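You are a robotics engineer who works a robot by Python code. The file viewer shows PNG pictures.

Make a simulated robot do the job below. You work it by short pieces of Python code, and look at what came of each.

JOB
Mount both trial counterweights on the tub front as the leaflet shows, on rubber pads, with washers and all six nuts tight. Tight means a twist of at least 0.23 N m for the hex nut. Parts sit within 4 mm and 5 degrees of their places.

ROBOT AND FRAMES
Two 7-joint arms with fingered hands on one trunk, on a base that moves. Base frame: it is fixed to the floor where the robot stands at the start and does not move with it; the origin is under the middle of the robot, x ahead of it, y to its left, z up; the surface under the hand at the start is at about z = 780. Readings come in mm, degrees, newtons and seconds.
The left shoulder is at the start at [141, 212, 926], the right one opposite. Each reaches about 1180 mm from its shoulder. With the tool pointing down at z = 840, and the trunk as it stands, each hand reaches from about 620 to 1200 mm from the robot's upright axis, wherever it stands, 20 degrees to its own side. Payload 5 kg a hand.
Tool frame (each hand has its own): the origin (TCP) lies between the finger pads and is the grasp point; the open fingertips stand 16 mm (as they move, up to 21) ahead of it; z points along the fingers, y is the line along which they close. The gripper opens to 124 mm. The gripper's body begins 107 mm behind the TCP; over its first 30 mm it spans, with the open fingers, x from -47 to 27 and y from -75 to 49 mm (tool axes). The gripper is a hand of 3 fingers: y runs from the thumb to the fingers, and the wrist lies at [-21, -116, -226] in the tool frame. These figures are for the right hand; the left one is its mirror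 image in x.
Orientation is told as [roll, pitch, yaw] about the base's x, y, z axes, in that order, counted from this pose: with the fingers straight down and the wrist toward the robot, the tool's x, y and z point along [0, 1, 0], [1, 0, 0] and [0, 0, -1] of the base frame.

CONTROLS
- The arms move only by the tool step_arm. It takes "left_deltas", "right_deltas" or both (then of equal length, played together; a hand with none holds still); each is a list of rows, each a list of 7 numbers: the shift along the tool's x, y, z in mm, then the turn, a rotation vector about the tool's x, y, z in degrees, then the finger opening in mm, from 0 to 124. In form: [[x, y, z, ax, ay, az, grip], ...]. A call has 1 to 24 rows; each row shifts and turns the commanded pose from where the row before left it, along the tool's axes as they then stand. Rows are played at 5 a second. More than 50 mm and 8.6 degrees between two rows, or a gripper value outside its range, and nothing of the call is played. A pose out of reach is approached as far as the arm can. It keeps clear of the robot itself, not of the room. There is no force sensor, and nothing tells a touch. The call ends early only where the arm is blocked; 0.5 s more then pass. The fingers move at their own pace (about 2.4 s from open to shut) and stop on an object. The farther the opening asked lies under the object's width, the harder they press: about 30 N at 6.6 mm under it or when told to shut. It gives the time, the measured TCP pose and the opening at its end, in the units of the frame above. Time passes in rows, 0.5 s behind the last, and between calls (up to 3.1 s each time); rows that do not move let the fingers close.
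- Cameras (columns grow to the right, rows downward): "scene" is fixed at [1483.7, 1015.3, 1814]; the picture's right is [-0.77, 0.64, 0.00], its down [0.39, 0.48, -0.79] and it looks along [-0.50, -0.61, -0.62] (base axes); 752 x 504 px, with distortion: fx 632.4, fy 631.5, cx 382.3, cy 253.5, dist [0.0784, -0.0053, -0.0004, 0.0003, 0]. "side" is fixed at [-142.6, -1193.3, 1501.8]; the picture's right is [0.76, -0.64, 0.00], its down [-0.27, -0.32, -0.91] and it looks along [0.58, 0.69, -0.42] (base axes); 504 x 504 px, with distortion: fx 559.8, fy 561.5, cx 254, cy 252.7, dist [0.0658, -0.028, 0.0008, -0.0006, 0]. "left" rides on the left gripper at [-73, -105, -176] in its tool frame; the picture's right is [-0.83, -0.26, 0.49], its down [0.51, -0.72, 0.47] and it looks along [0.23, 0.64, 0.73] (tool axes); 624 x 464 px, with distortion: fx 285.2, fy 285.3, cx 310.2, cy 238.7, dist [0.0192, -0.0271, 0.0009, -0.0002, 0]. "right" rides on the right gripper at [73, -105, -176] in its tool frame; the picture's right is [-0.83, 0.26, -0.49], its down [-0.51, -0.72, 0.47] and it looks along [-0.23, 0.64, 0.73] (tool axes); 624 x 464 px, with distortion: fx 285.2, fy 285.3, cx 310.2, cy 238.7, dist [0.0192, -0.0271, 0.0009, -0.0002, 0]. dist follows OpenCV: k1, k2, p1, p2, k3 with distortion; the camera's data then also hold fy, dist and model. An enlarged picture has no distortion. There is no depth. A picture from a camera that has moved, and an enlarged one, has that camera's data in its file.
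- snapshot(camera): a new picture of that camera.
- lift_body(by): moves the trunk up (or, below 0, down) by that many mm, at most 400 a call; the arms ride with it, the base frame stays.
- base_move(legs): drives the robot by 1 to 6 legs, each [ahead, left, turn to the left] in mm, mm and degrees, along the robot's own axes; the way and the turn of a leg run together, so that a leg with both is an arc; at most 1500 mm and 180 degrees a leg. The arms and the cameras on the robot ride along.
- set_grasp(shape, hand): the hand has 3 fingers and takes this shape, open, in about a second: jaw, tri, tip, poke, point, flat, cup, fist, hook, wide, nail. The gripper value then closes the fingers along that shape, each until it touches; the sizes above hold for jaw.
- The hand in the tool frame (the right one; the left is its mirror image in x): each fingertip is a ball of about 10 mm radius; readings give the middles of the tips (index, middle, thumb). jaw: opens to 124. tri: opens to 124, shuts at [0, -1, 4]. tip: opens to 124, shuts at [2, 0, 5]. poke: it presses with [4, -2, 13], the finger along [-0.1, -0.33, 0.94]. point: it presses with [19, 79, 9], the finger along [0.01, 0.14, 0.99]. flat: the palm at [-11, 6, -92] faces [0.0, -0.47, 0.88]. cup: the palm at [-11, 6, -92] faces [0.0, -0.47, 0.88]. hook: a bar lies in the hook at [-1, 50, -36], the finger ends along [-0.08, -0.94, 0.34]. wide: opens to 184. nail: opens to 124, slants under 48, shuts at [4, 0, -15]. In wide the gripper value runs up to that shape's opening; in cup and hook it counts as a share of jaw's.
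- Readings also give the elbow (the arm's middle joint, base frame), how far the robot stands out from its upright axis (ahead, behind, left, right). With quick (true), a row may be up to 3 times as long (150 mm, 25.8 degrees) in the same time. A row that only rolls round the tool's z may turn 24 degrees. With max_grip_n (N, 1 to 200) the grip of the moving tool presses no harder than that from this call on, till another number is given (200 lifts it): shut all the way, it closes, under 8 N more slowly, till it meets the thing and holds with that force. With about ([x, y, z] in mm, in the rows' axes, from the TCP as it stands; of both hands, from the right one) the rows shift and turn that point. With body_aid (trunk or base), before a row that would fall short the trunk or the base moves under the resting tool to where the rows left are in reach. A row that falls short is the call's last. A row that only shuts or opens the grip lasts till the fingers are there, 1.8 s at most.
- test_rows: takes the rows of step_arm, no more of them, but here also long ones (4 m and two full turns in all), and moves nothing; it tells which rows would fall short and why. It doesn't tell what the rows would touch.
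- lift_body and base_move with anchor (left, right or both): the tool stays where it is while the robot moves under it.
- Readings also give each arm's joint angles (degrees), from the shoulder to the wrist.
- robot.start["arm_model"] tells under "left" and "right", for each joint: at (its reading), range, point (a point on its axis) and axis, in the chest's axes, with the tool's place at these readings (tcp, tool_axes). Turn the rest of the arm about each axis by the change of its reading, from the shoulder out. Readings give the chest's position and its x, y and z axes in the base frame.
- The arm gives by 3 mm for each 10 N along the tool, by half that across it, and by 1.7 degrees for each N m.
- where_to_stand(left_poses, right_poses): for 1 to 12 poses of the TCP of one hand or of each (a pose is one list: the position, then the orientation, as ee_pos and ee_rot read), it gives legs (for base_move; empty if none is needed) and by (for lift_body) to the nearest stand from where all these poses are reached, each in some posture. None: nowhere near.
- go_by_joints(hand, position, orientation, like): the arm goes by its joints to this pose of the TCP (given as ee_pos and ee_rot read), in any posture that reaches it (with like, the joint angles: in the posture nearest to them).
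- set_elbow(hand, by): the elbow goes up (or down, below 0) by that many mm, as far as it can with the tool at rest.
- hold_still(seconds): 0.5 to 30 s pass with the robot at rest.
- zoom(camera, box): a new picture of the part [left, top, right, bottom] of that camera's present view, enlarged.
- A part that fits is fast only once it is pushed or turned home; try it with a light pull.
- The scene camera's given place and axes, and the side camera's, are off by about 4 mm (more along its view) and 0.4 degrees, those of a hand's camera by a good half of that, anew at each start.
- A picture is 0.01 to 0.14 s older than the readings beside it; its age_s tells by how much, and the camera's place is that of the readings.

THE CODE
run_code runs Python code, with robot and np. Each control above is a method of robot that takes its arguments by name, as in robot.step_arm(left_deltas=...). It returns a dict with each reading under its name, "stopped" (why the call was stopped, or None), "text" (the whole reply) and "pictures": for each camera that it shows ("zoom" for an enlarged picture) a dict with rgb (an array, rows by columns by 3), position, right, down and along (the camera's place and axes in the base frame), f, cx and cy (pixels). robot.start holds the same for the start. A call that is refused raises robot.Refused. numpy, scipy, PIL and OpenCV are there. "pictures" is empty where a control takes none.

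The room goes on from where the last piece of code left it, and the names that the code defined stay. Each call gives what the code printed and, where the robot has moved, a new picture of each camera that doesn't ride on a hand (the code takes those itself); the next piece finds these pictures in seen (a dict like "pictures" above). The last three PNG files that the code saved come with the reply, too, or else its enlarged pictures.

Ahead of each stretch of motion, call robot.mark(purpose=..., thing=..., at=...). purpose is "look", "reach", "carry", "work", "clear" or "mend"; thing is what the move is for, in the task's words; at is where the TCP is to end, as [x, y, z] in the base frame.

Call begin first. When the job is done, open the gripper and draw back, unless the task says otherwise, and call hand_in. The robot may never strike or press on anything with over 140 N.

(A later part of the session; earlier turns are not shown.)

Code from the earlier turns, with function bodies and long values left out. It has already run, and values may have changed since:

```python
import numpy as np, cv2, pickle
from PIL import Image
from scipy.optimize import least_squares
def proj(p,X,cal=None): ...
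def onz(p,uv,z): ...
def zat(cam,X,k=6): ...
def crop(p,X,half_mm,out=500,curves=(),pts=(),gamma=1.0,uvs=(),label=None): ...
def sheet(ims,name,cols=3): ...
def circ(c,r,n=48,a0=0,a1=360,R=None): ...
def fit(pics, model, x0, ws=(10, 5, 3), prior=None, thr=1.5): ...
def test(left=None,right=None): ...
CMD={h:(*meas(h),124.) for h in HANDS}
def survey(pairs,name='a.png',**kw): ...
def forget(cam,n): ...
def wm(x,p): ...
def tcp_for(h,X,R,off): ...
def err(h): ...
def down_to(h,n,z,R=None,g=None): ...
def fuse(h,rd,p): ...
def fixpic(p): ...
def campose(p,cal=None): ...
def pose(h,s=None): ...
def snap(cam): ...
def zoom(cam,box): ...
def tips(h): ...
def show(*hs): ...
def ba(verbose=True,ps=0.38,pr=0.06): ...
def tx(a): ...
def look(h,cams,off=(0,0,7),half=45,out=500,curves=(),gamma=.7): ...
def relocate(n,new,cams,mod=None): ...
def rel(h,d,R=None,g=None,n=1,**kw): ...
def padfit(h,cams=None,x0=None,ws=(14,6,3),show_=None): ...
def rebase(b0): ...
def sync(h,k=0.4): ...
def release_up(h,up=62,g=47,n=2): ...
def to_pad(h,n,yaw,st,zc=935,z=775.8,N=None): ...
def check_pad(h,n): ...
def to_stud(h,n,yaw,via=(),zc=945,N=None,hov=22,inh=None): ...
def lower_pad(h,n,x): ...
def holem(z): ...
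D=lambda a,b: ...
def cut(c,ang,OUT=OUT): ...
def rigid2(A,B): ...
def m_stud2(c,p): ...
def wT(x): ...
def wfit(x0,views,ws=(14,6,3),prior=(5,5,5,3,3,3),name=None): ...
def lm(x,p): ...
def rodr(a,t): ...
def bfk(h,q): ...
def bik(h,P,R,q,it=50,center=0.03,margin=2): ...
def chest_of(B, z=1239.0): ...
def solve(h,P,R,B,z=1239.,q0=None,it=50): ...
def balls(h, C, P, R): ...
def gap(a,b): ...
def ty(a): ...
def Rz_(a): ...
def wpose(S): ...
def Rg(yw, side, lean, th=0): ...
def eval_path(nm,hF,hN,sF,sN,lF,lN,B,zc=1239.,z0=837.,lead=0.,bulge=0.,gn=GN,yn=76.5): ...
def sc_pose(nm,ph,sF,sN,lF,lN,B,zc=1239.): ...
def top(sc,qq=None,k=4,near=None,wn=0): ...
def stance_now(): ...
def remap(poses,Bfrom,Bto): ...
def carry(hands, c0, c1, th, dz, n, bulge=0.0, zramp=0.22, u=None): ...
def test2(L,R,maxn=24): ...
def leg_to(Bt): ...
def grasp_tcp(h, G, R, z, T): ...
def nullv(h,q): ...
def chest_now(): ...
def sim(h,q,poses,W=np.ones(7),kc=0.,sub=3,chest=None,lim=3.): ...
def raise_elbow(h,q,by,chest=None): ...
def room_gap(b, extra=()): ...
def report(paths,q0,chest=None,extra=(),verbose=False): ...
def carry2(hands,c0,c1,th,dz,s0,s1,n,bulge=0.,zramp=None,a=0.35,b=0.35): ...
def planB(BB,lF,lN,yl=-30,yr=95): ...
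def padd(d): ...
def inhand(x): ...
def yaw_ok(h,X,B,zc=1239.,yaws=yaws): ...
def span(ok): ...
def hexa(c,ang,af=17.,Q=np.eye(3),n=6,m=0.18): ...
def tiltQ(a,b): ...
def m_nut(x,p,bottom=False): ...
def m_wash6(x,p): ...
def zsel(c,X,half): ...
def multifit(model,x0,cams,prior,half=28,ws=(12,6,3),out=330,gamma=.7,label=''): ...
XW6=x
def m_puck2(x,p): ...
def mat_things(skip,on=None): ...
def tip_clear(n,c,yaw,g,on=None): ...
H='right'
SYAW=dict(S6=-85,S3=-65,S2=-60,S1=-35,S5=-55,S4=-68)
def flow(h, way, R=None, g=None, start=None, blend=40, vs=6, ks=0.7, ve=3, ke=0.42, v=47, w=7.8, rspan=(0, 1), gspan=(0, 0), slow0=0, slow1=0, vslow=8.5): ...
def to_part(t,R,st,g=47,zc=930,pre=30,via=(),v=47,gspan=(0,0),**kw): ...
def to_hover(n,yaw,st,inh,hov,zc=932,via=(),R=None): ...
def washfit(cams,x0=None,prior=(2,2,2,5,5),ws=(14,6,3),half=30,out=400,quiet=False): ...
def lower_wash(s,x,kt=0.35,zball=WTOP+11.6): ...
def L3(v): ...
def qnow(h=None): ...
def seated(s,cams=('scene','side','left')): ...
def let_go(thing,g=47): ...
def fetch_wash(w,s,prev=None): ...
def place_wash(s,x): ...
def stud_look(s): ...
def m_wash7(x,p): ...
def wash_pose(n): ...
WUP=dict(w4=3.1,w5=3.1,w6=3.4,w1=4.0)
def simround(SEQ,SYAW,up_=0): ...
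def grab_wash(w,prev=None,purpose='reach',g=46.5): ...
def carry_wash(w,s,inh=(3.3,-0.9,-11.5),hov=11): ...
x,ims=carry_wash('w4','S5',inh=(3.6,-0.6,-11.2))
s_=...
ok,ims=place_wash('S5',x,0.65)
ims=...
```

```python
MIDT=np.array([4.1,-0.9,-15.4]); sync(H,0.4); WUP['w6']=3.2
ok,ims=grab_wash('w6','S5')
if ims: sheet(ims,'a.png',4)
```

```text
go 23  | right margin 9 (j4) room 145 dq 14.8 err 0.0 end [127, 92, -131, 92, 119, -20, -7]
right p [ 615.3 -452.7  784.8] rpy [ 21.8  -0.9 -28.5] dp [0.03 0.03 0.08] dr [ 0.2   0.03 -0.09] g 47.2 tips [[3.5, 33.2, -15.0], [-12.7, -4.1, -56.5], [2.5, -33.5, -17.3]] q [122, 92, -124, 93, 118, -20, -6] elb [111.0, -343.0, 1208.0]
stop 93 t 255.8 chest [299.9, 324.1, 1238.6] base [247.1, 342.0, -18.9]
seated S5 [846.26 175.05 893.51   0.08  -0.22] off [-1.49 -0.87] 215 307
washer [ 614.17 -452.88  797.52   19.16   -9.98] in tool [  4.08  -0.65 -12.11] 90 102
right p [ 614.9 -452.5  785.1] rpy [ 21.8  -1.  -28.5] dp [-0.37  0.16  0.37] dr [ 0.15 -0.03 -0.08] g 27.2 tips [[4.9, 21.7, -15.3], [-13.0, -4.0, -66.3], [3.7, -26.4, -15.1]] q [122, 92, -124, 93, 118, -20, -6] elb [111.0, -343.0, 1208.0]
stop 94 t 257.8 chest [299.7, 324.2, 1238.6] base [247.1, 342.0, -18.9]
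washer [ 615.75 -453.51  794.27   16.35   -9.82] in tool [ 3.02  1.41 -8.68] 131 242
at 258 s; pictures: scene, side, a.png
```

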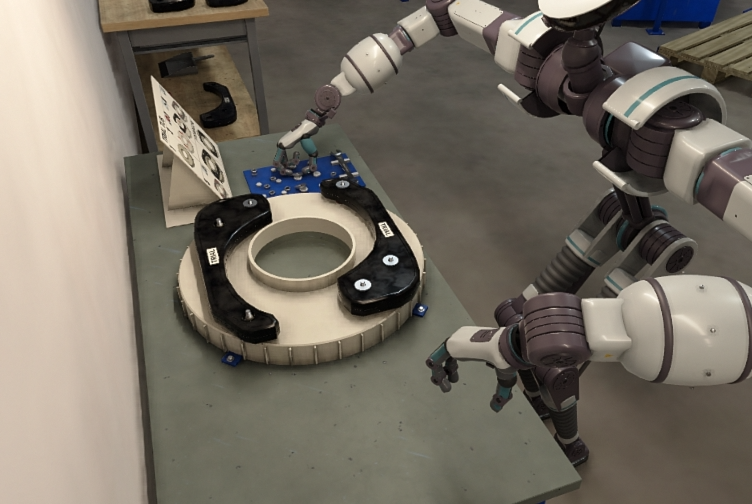

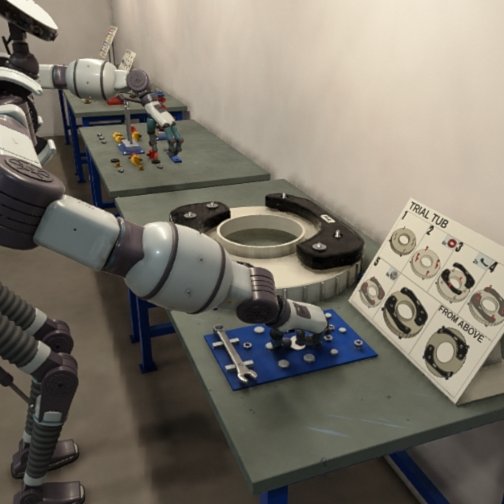

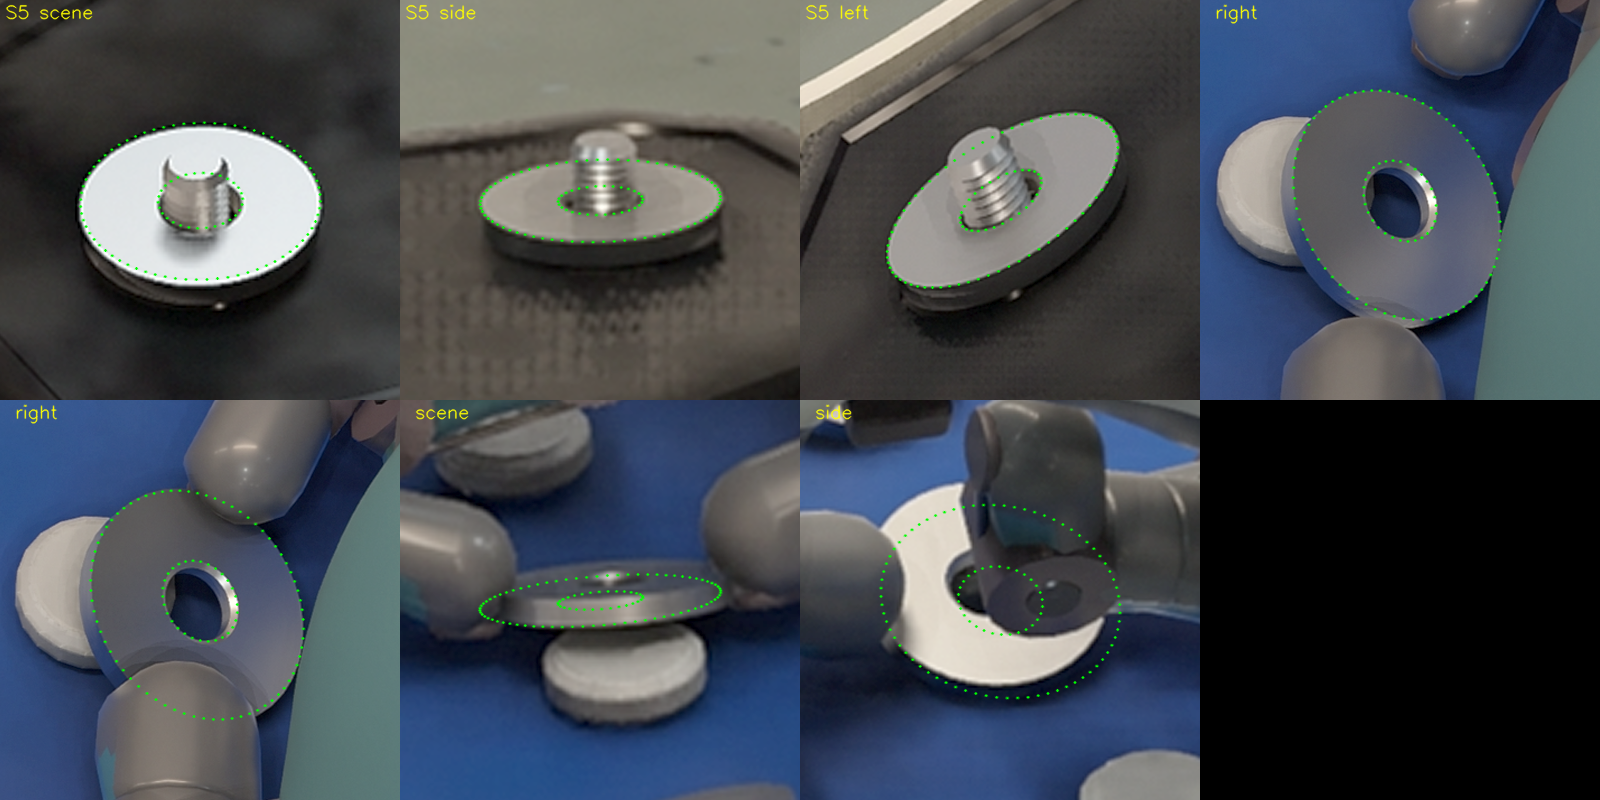

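```python
s_=open('lib10.py').read().replace("x,info,ims=multifit(m_wash6,np.array(x0,float),cams","x,info,ims=multifit(m_wash7,np.array(x0,float),cams").replace("LEV=tx(-2.5); MIDT=np.array([3.3,-0.7,-15.6])","LEV=tx(-1.2); MIDT=np.array([4.1,-0.9,-15.4])").replace("np.hypot(inh[0]-3.3,inh[1]+0.7)","np.hypot(inh[0]-4.1,inh[1]+0.9)")
open('lib10.py','w').write(s_); exec(s_)
x,inh,im=washfit([H,'scene','side'],x0=XW6,ws=(8,5,3)); sheet(im,'b.png')
SYAW['S2']=-45
x,ims=carry_wash('w6','S2',inh=(4.3,-0.9,-11.0))
if ims: sheet(ims,'a.png',4)
```

```text
washer [ 613.75 -452.55  797.63   18.64  -11.71] in tool [  4.18  -0.75 -11.89] 242 310
carry 18  | right margin 23 (j3) room 151 dq 13.9 err 0.0 end [122, 48, -109, 91, 53, -64, 83]
right p [ 974.1 -245.1  900. ] rpy [  0.2  -1.1 -44.9] dp [ 0.15 -1.18 -2.56] dr [ 0.21 -0.09  0.14] g 25.5 tips [[5.0, 22.9, -14.0], [-13.6, -2.9, -68.6], [2.7, -25.2, -15.9]] q [121, 48, -107, 91, 53, -65, 82] elb [467.0, -307.0, 1236.0]
stop 95 t 261.9 chest [300.8, 325.1, 1235.5] base [247.2, 342.0, -18.9]
washer [ 976.57 -240.06  911.22   -6.66    3.74] in tool [  5.39  -1.57 -11.24] 309 433
to stud [-0.41 -0.04 -8.68]
at 262 s; pictures: scene, side, b.png, a.png
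```

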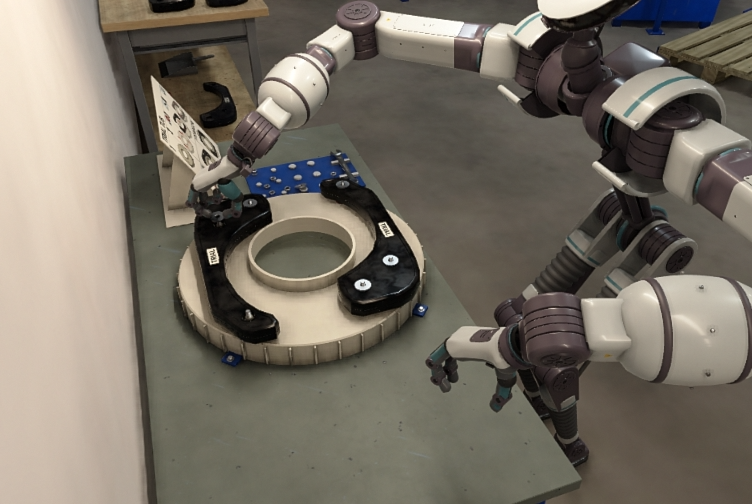

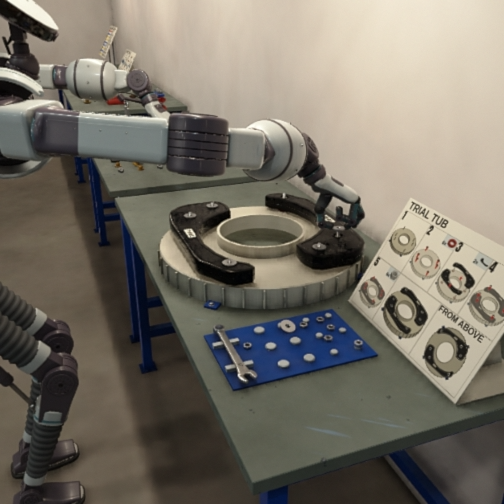

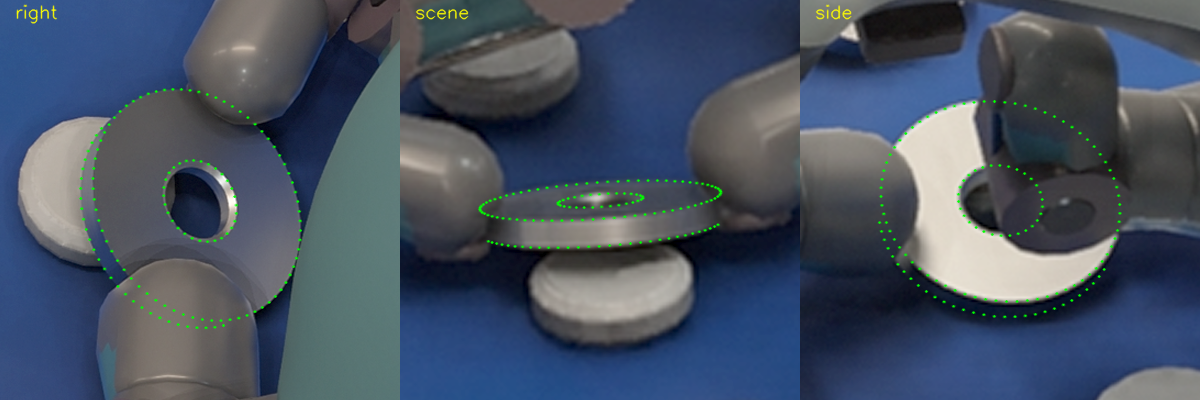

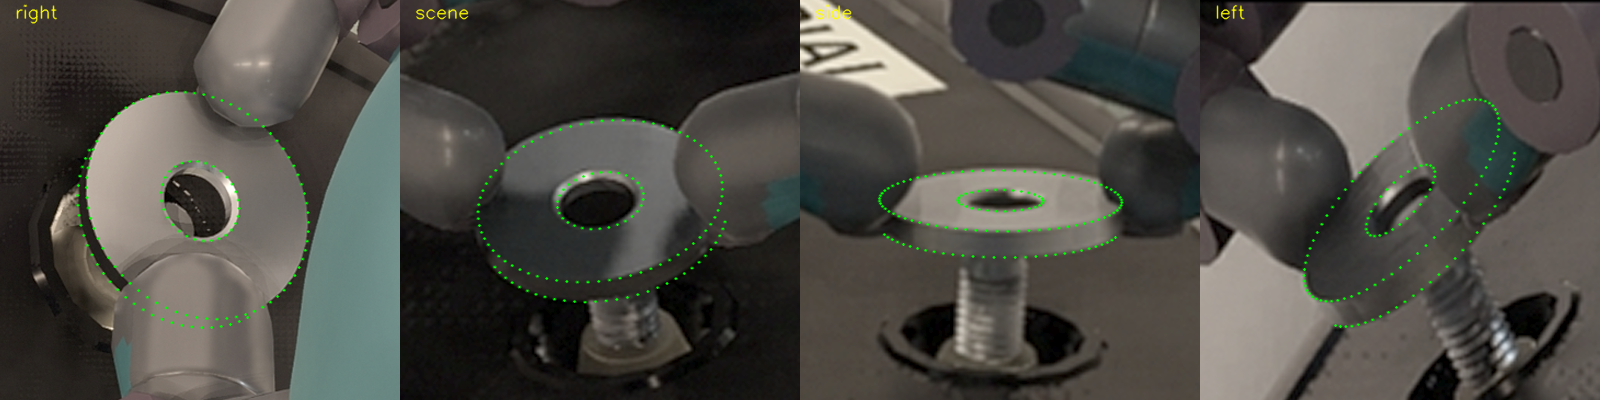

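```python
ok,ims=place_wash('S2',x,0.55)
if ok:
    ims+=stud_look('S2'); sheet(ims,'b.png',4)
    MIDT=np.array([3.3,-0.9,-15.4]); sync(H,0.7); WUP['w1']=3.6
    t,R=wash_pose('w1'); a=to_part(t,R,CMD[H],g=46); print(len(a),report({H:a},{H:qnow()})); print(test(right=a))
    print((t+np.array([[3.3,33,-14.5],[3.3,-34,-16.3]])@R.T))
else: sheet(ims,'b.png',4)
```

```text
right p [ 973.9 -243.3  886.4] rpy [  4.1  -0.2 -44.9] dp [ 0.    0.02 -1.98] dr [-0.04 -0.09  0.11] g 24.7 tips [[5.3, 20.9, -14.5], [-13.6, -2.9, -68.6], [3.8, -25.1, -15.8]] q [120, 50, -107, 91, 53, -61, 83] elb [459.0, -315.0, 1226.0]
stop 96 t 263.2 chest [300.3, 324.9, 1236.1] base [247.1, 342.0, -18.9]
washer [ 976.53 -238.99  897.14   -5.7     0.62] in tool [  5.63  -1.12 -10.35] 314 434
to stud [-0.37 -1.11  5.39]
stud S2 hand [-0.26  0.31 -0.  ] 32 41 fixed [-0.07  0.06  0.01] 100 123
17  | right margin 16 (j5) room 139 dq 21.0 err 0.0 end [108, 83, -110, 84, 148, -42, -57]
every row is in reach
right fingertips at the last pose, as now bent (base frame): [[679.0, -384.0, 802.0], [644.0, -420.0, 833.0], [611.0, -394.0, 799.0]]
[[ 678.86 -384.82  802.53]
 [ 612.65 -394.77  799.37]]
at 265 s; pictures: scene, side, b.png
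```

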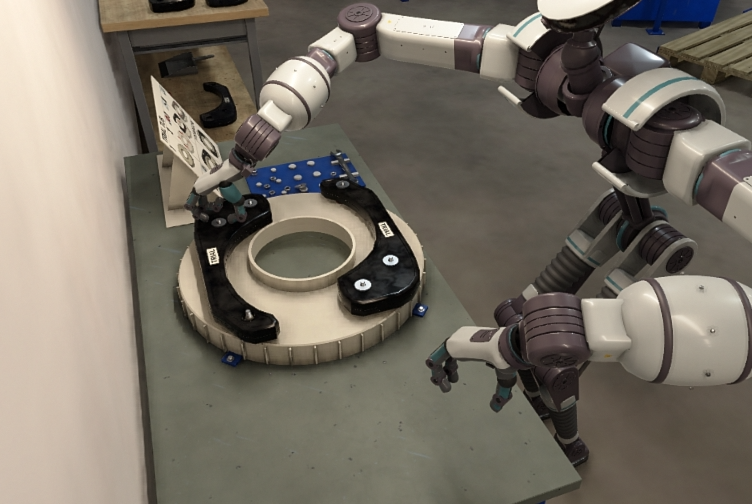

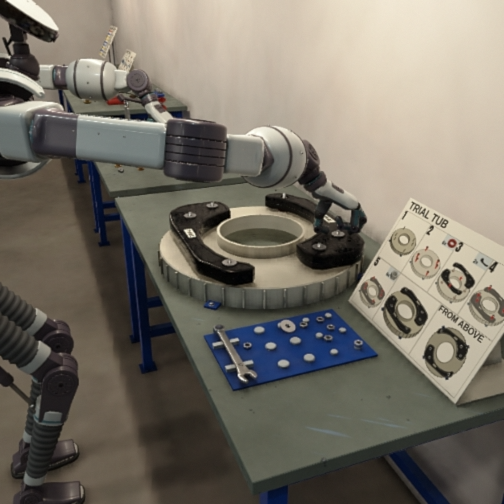

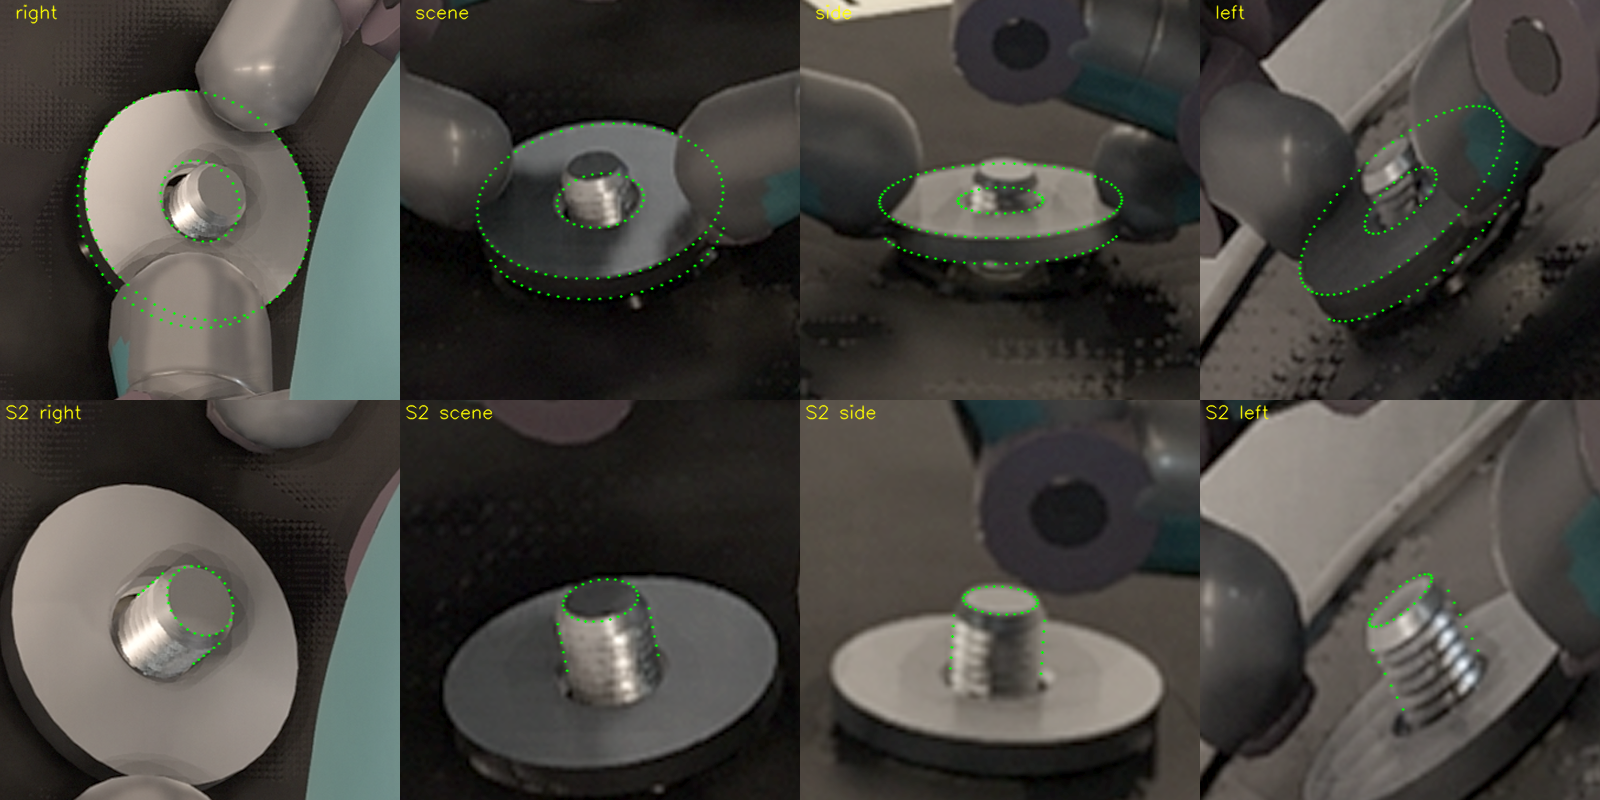

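```python
ok,ims=grab_wash('w1','S2',purpose='mend',g=46)
if ims: sheet(ims,'a.png',4)
```

```text
go 17  | right margin 16 (j5) room 139 dq 21.0 err 0.0 end [108, 83, -110, 84, 148, -42, -57]
right p [ 647.5 -386.3  785.4] rpy [22.  -4.1  8. ] dp [ 0.51  0.7  -0.08] dr [0.36 0.08 0.06] g 45.3 tips [[3.2, 33.6, -13.4], [-12.6, -4.0, -57.1], [2.3, -33.8, -15.7]] q [101, 83, -103, 84, 147, -42, -57] elb [178.0, -357.0, 1197.0]
stop 98 t 268.7 chest [299.5, 324.2, 1242.3] base [247.2, 342.0, -18.9]
seated S2 [ 976.6  -239.9   892.99   -0.2     0.06] off [0.44 0.21] 265 310
washer [ 645.7  -388.54  797.58   21.73    0.42] in tool [  2.76  -1.22 -12.13] 104 122
right p [ 646.9 -386.6  786.3] rpy [22.  -4.1  7.9] dp [-0.1   0.41  0.83] dr [ 0.41  0.08 -0.03] g 28.2 tips [[5.0, 22.7, -14.6], [-12.8, -5.5, -68.2], [2.9, -25.3, -17.0]] q [101, 83, -103, 84, 147, -42, -57] elb [178.0, -357.0, 1197.0]
stop 99 t 270.6 chest [299.2, 324.4, 1242.3] base [247.1, 342.0, -18.9]
washer [ 645.52 -388.06  797.69   22.13    2.5 ] in tool [  3.11  -0.74 -11.1 ] 240 306
at 271 s; pictures: scene, side, a.png
```

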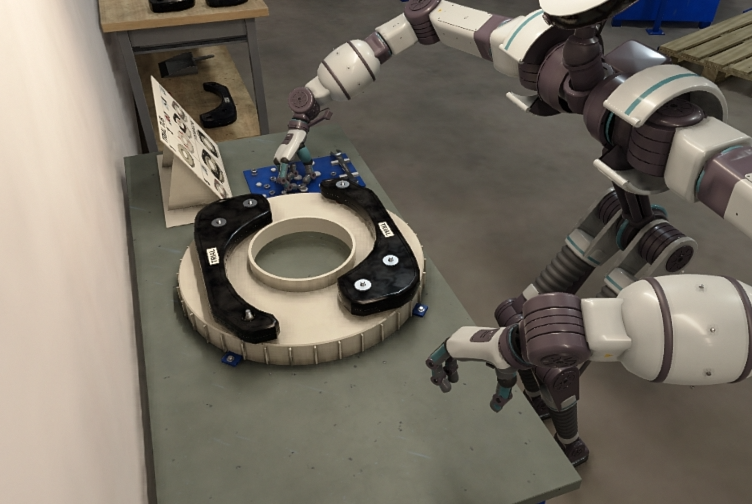

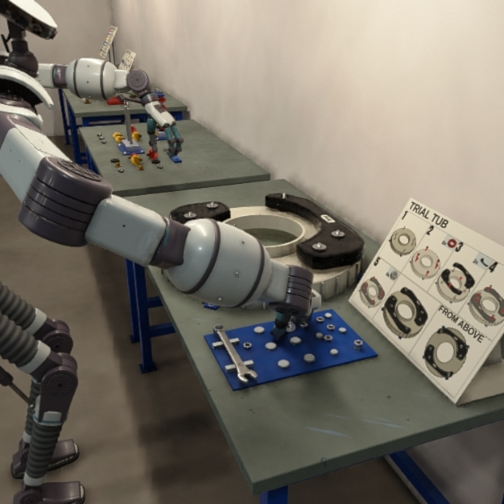

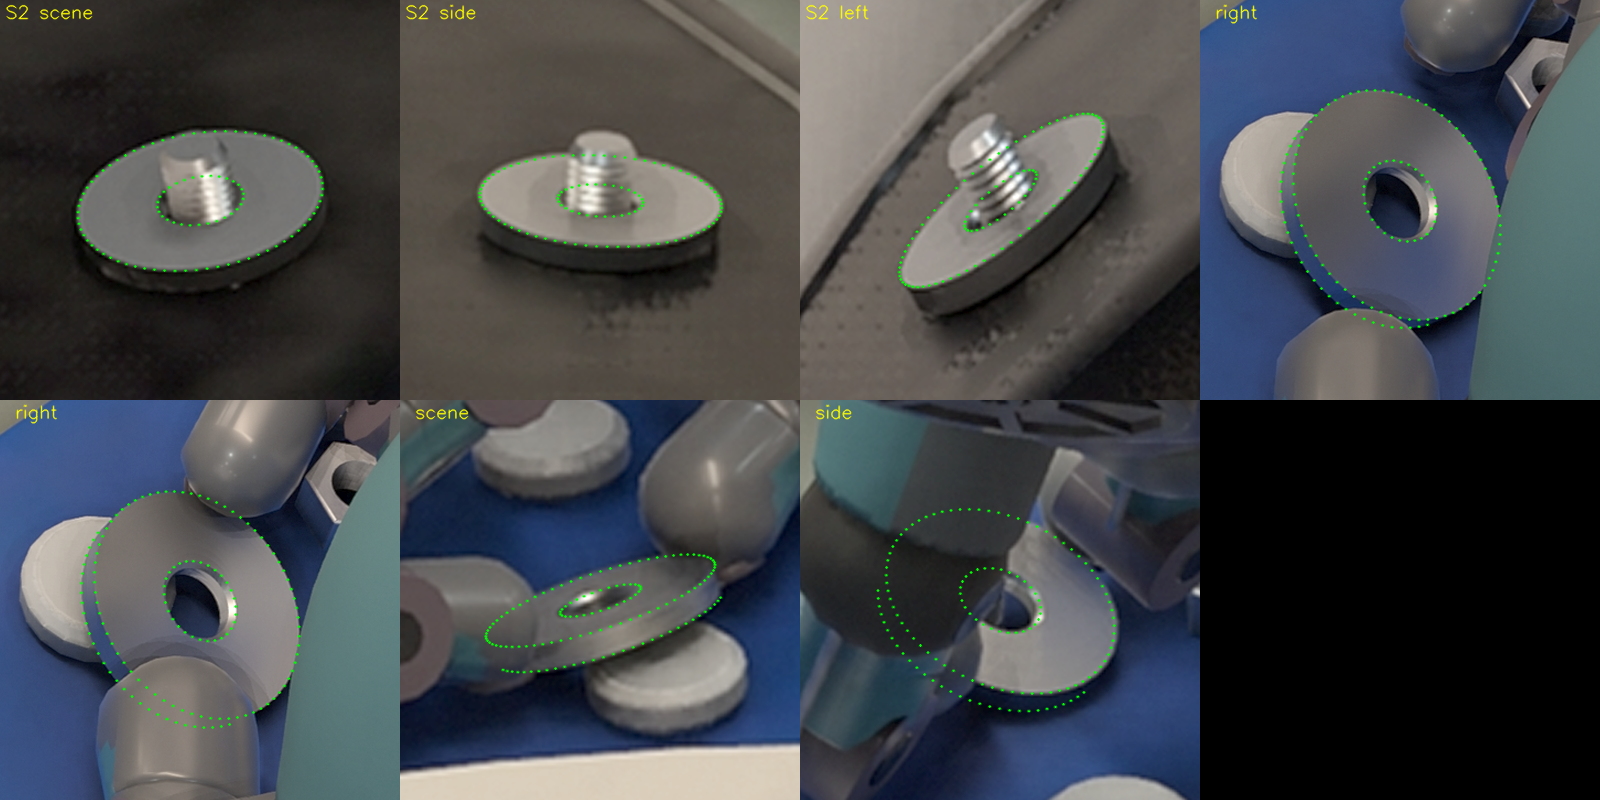

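```python
SYAW['S1']=-22
x,ims=carry_wash('w1','S1',inh=(4.0,-0.9,-10.6),hov=12)
if ims: sheet(ims,'a.png',4)
```

```text
carry 23  | right margin 17 (j5) room 145 dq 16.0 err 0.0 end [116, 21, -101, 85, 51, -67, 79]
right p [1087.1   93.4  903. ] rpy [ -0.2  -1.3 -21.7] dp [-0.53  0.62 -0.94] dr [-0.24 -0.01  0.28] g 0.5 tips [[7.2, 6.4, -13.6], [-11.9, -4.5, -66.4], [2.7, -9.6, -16.1]] q [120, 21, -105, 86, 54, -65, 80] elb [637.0, -162.0, 1232.0]
stop 100 t 275.7 chest [299.7, 323.1, 1237.3] base [247.1, 342.0, -18.9]
washer [1085.68   99.82  917.41   10.39   -2.51] in tool [  5.39  -3.41 -14.48] 137 267
to stud [  2.44  -2.94 -14.87]
at 276 s; pictures: scene, side, a.png
```

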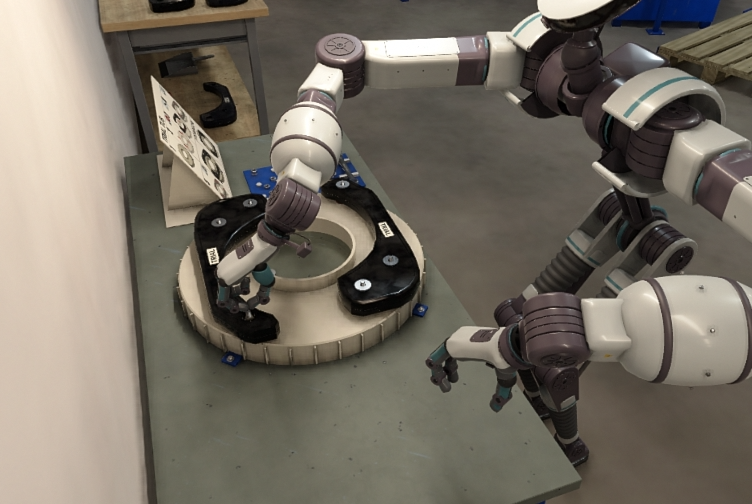

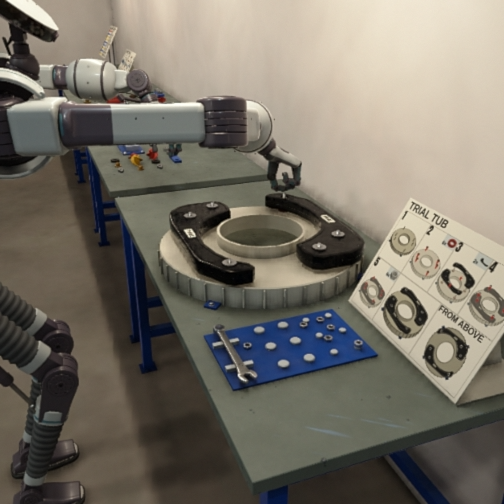

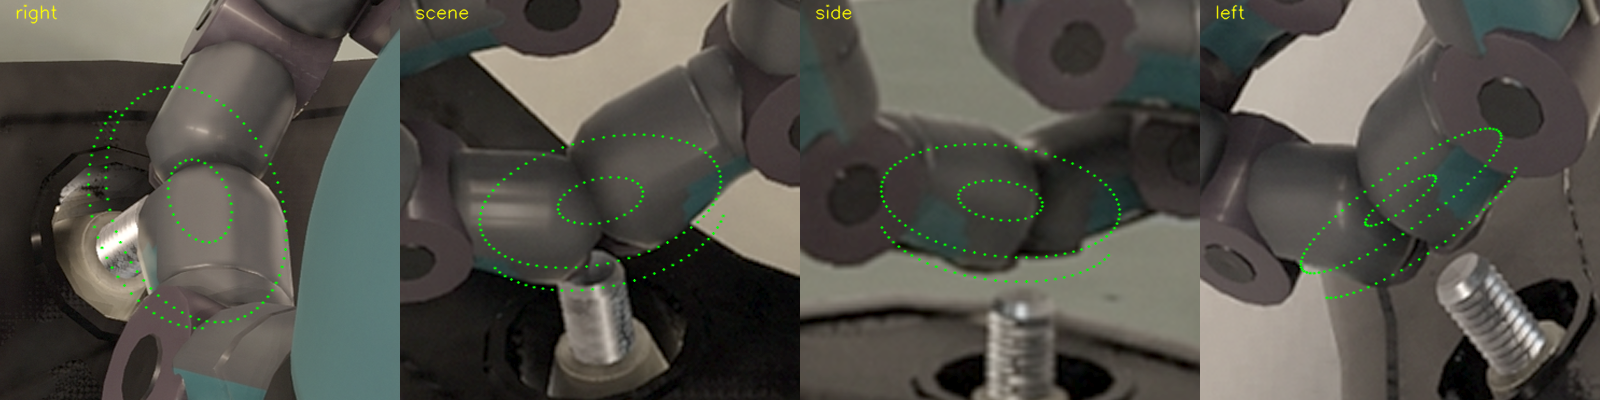

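```python
def big(p,k=2): 
    a=np.asarray(p['rgb']).astype(np.uint8); return cv2.resize(a,None,fx=k,fy=k,interpolation=cv2.INTER_CUBIC)
z1=zoom('scene',[170,130,450,375]); z2=zoom('side',[150,175,390,415]); 
Image.fromarray(big(z1)).save('a.png'); Image.fromarray(big(z2)).save('b.png')
sheet([big(snap('right'),1.3),big(snap('left'),1.3)],'c.png')
```

```text
at 276 s; pictures: a.png, b.png, c.png
```

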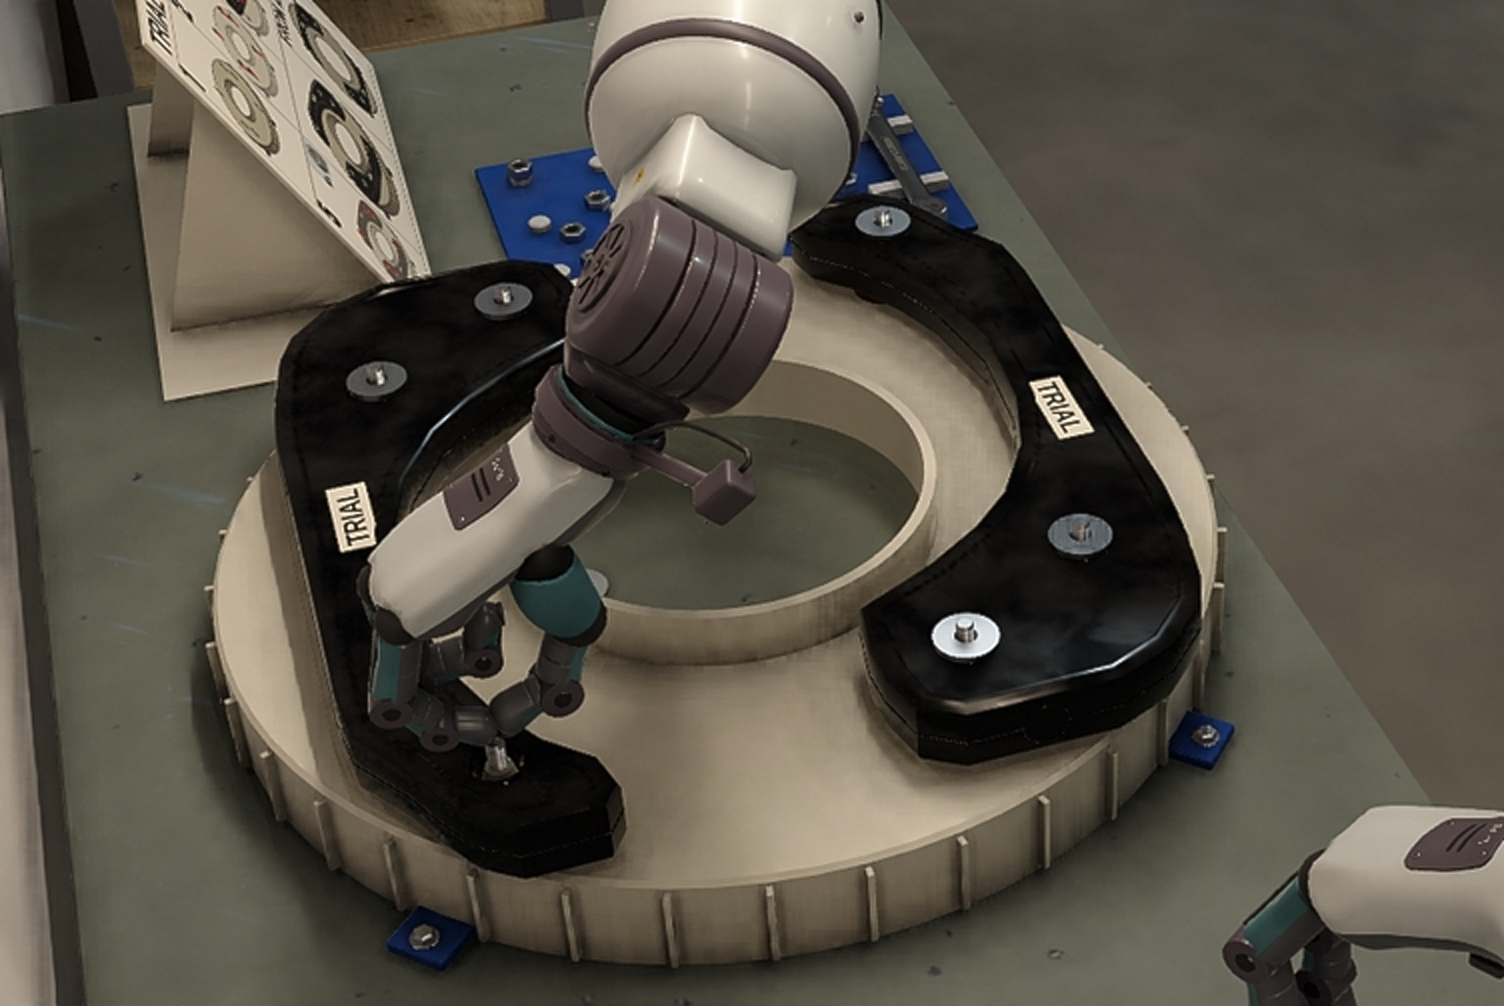

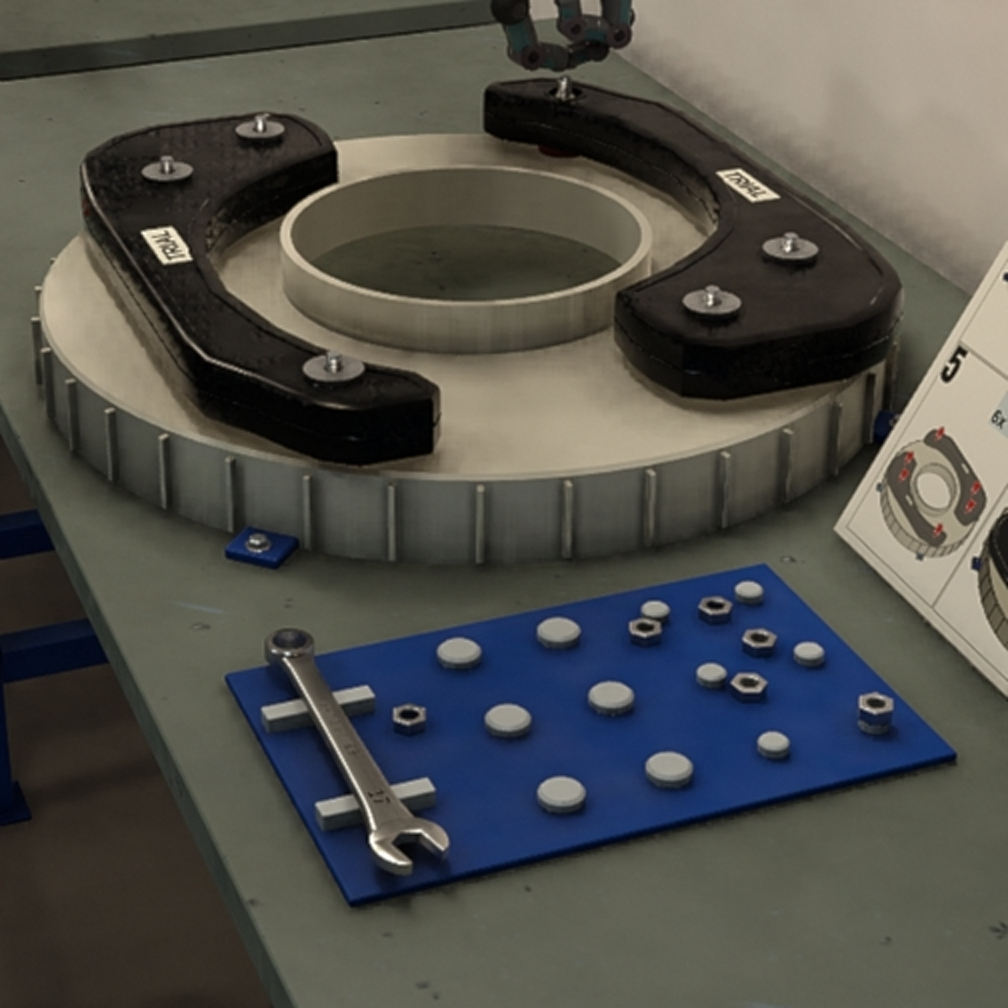

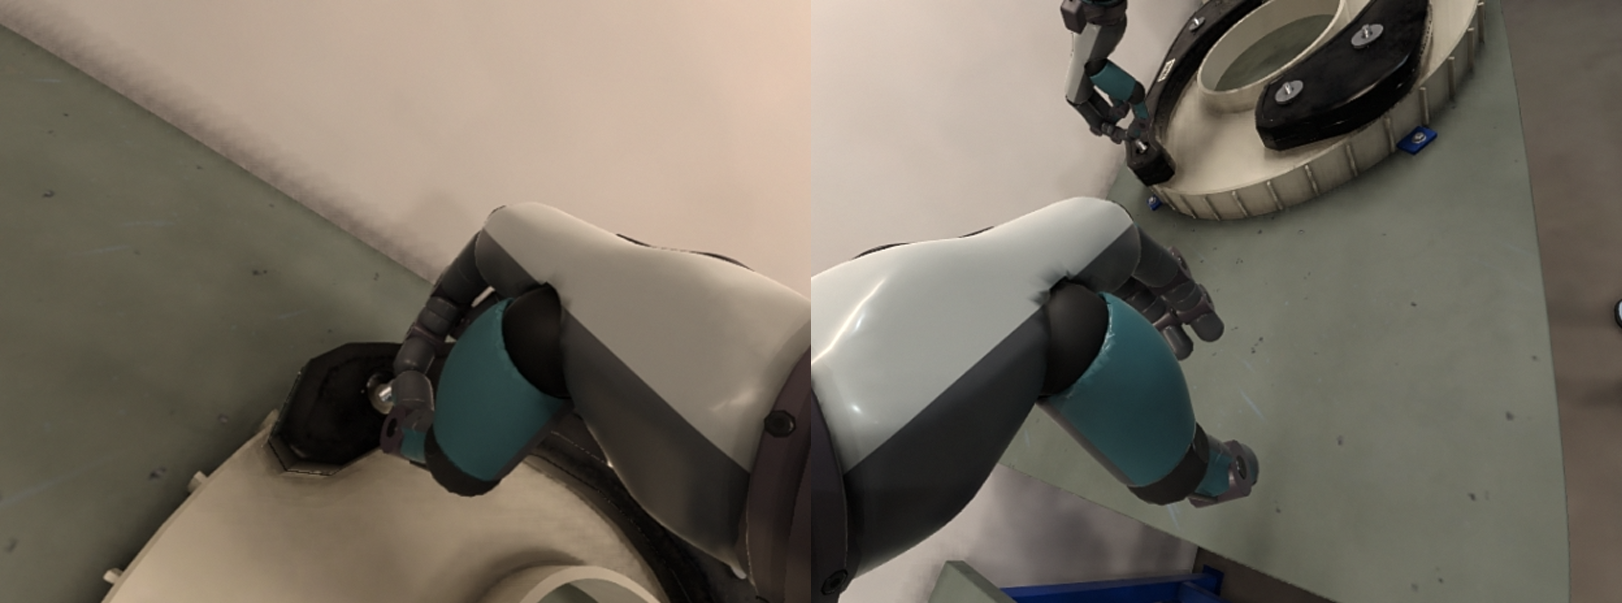

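```python
uv=np.array([600,582])/2; X=onz(z1,uv,785.4); print(X,np.linalg.norm(X[:2]-[860.5,-46]))
z=zat('scene',X,6); sheet([crop(z,X,60,700,curves=[circ([860.5,-46,877],120,120),circ([860.5,-46,877],129,120)],pts=[X])],'a.png')
```

```text
[ 914.56 -105.6   785.4 ] 80.46161626587596
at 276 s; pictures: a.png
```

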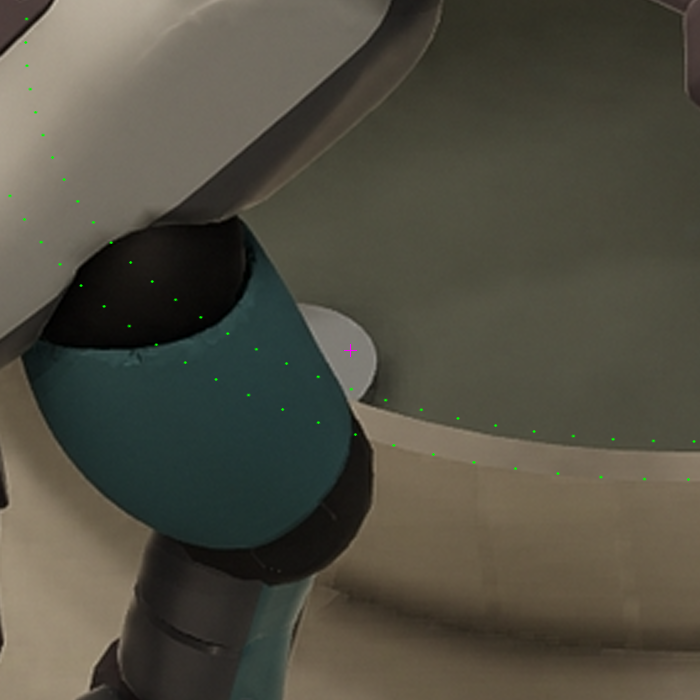

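```python
def uncrop2(p,X,half,out,uv):
    o,R=campose(p); c=proj(p,X); s=p['f']/((np.asarray(X)-o)@R[:,2]); k=out/(2*half*s); return (np.asarray(uv,float)-out/2)/k+c
pts_=onz(z,uncrop2(z,X,60,700,[[305,303],[330,308],[352,318],[368,335],[376,358],[372,382],[358,401]]),785.4)
s=least_squares(lambda c:np.linalg.norm(pts_[:,:2]-c,axis=1)-18,[925,-112]); print(s.x,s.fun)
c0=np.r_[s.x,785.4]; a_=np.degrees(np.arctan2(*(pts_[[0,-1],:2]-s.x).T[::-1])); print(a_)
m=lambda x,p:[(circ([x[0],x[1],785.4],18,40,a_[1]%360+5,a_[0]%360-5),'gray',-1,circ([0,0,0],1,40,a_[1]%360+5,a_[0]%360-5))]
xw,info=fit([z],m,s.x,ws=(6,3)); print(xw,info['inl'],info['n'],'r',np.linalg.norm(xw-[860.5,-46]),'az',np.degrees(np.arctan2(xw[1]+46,xw[0]-860.5)))
im1=crop(z,X,60,700,curves=[circ(np.r_[xw,785.4],18)])
zc=zsel('side',[860.5,-46,860],150); C0=np.array([860.5,-46,0.])
im2=crop(zc,[860.5,-46,860],150,700,curves=[circ(C0+[0,0,877],121,90),circ(C0+[0,0,835],121,90,0,110),circ(C0+[0,0,825],121,90,0,110)])
sheet([im1,im2],'a.png')
P,R=pose(H); ims=[]; HP={}
for c in ['scene','left','side']:
    Xh=P+R@np.array([0,0,-70.]); HP[c]=zsel(c,Xh,120); ims.append(crop(HP[c],Xh,110,750,gamma=.6,pts=list(tips(H))))
sheet(ims,'b.png',2)
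```

```text
[ 927.65 -109.88] [-0.01  0.11  0.15 -0.17 -0.2   0.07  0.14]
[-140.24  112.49]
[ 927.85 -109.88] 40 40 r 92.8194810586444 az -43.48552324707881
at 276 s; pictures: a.png, b.png
```

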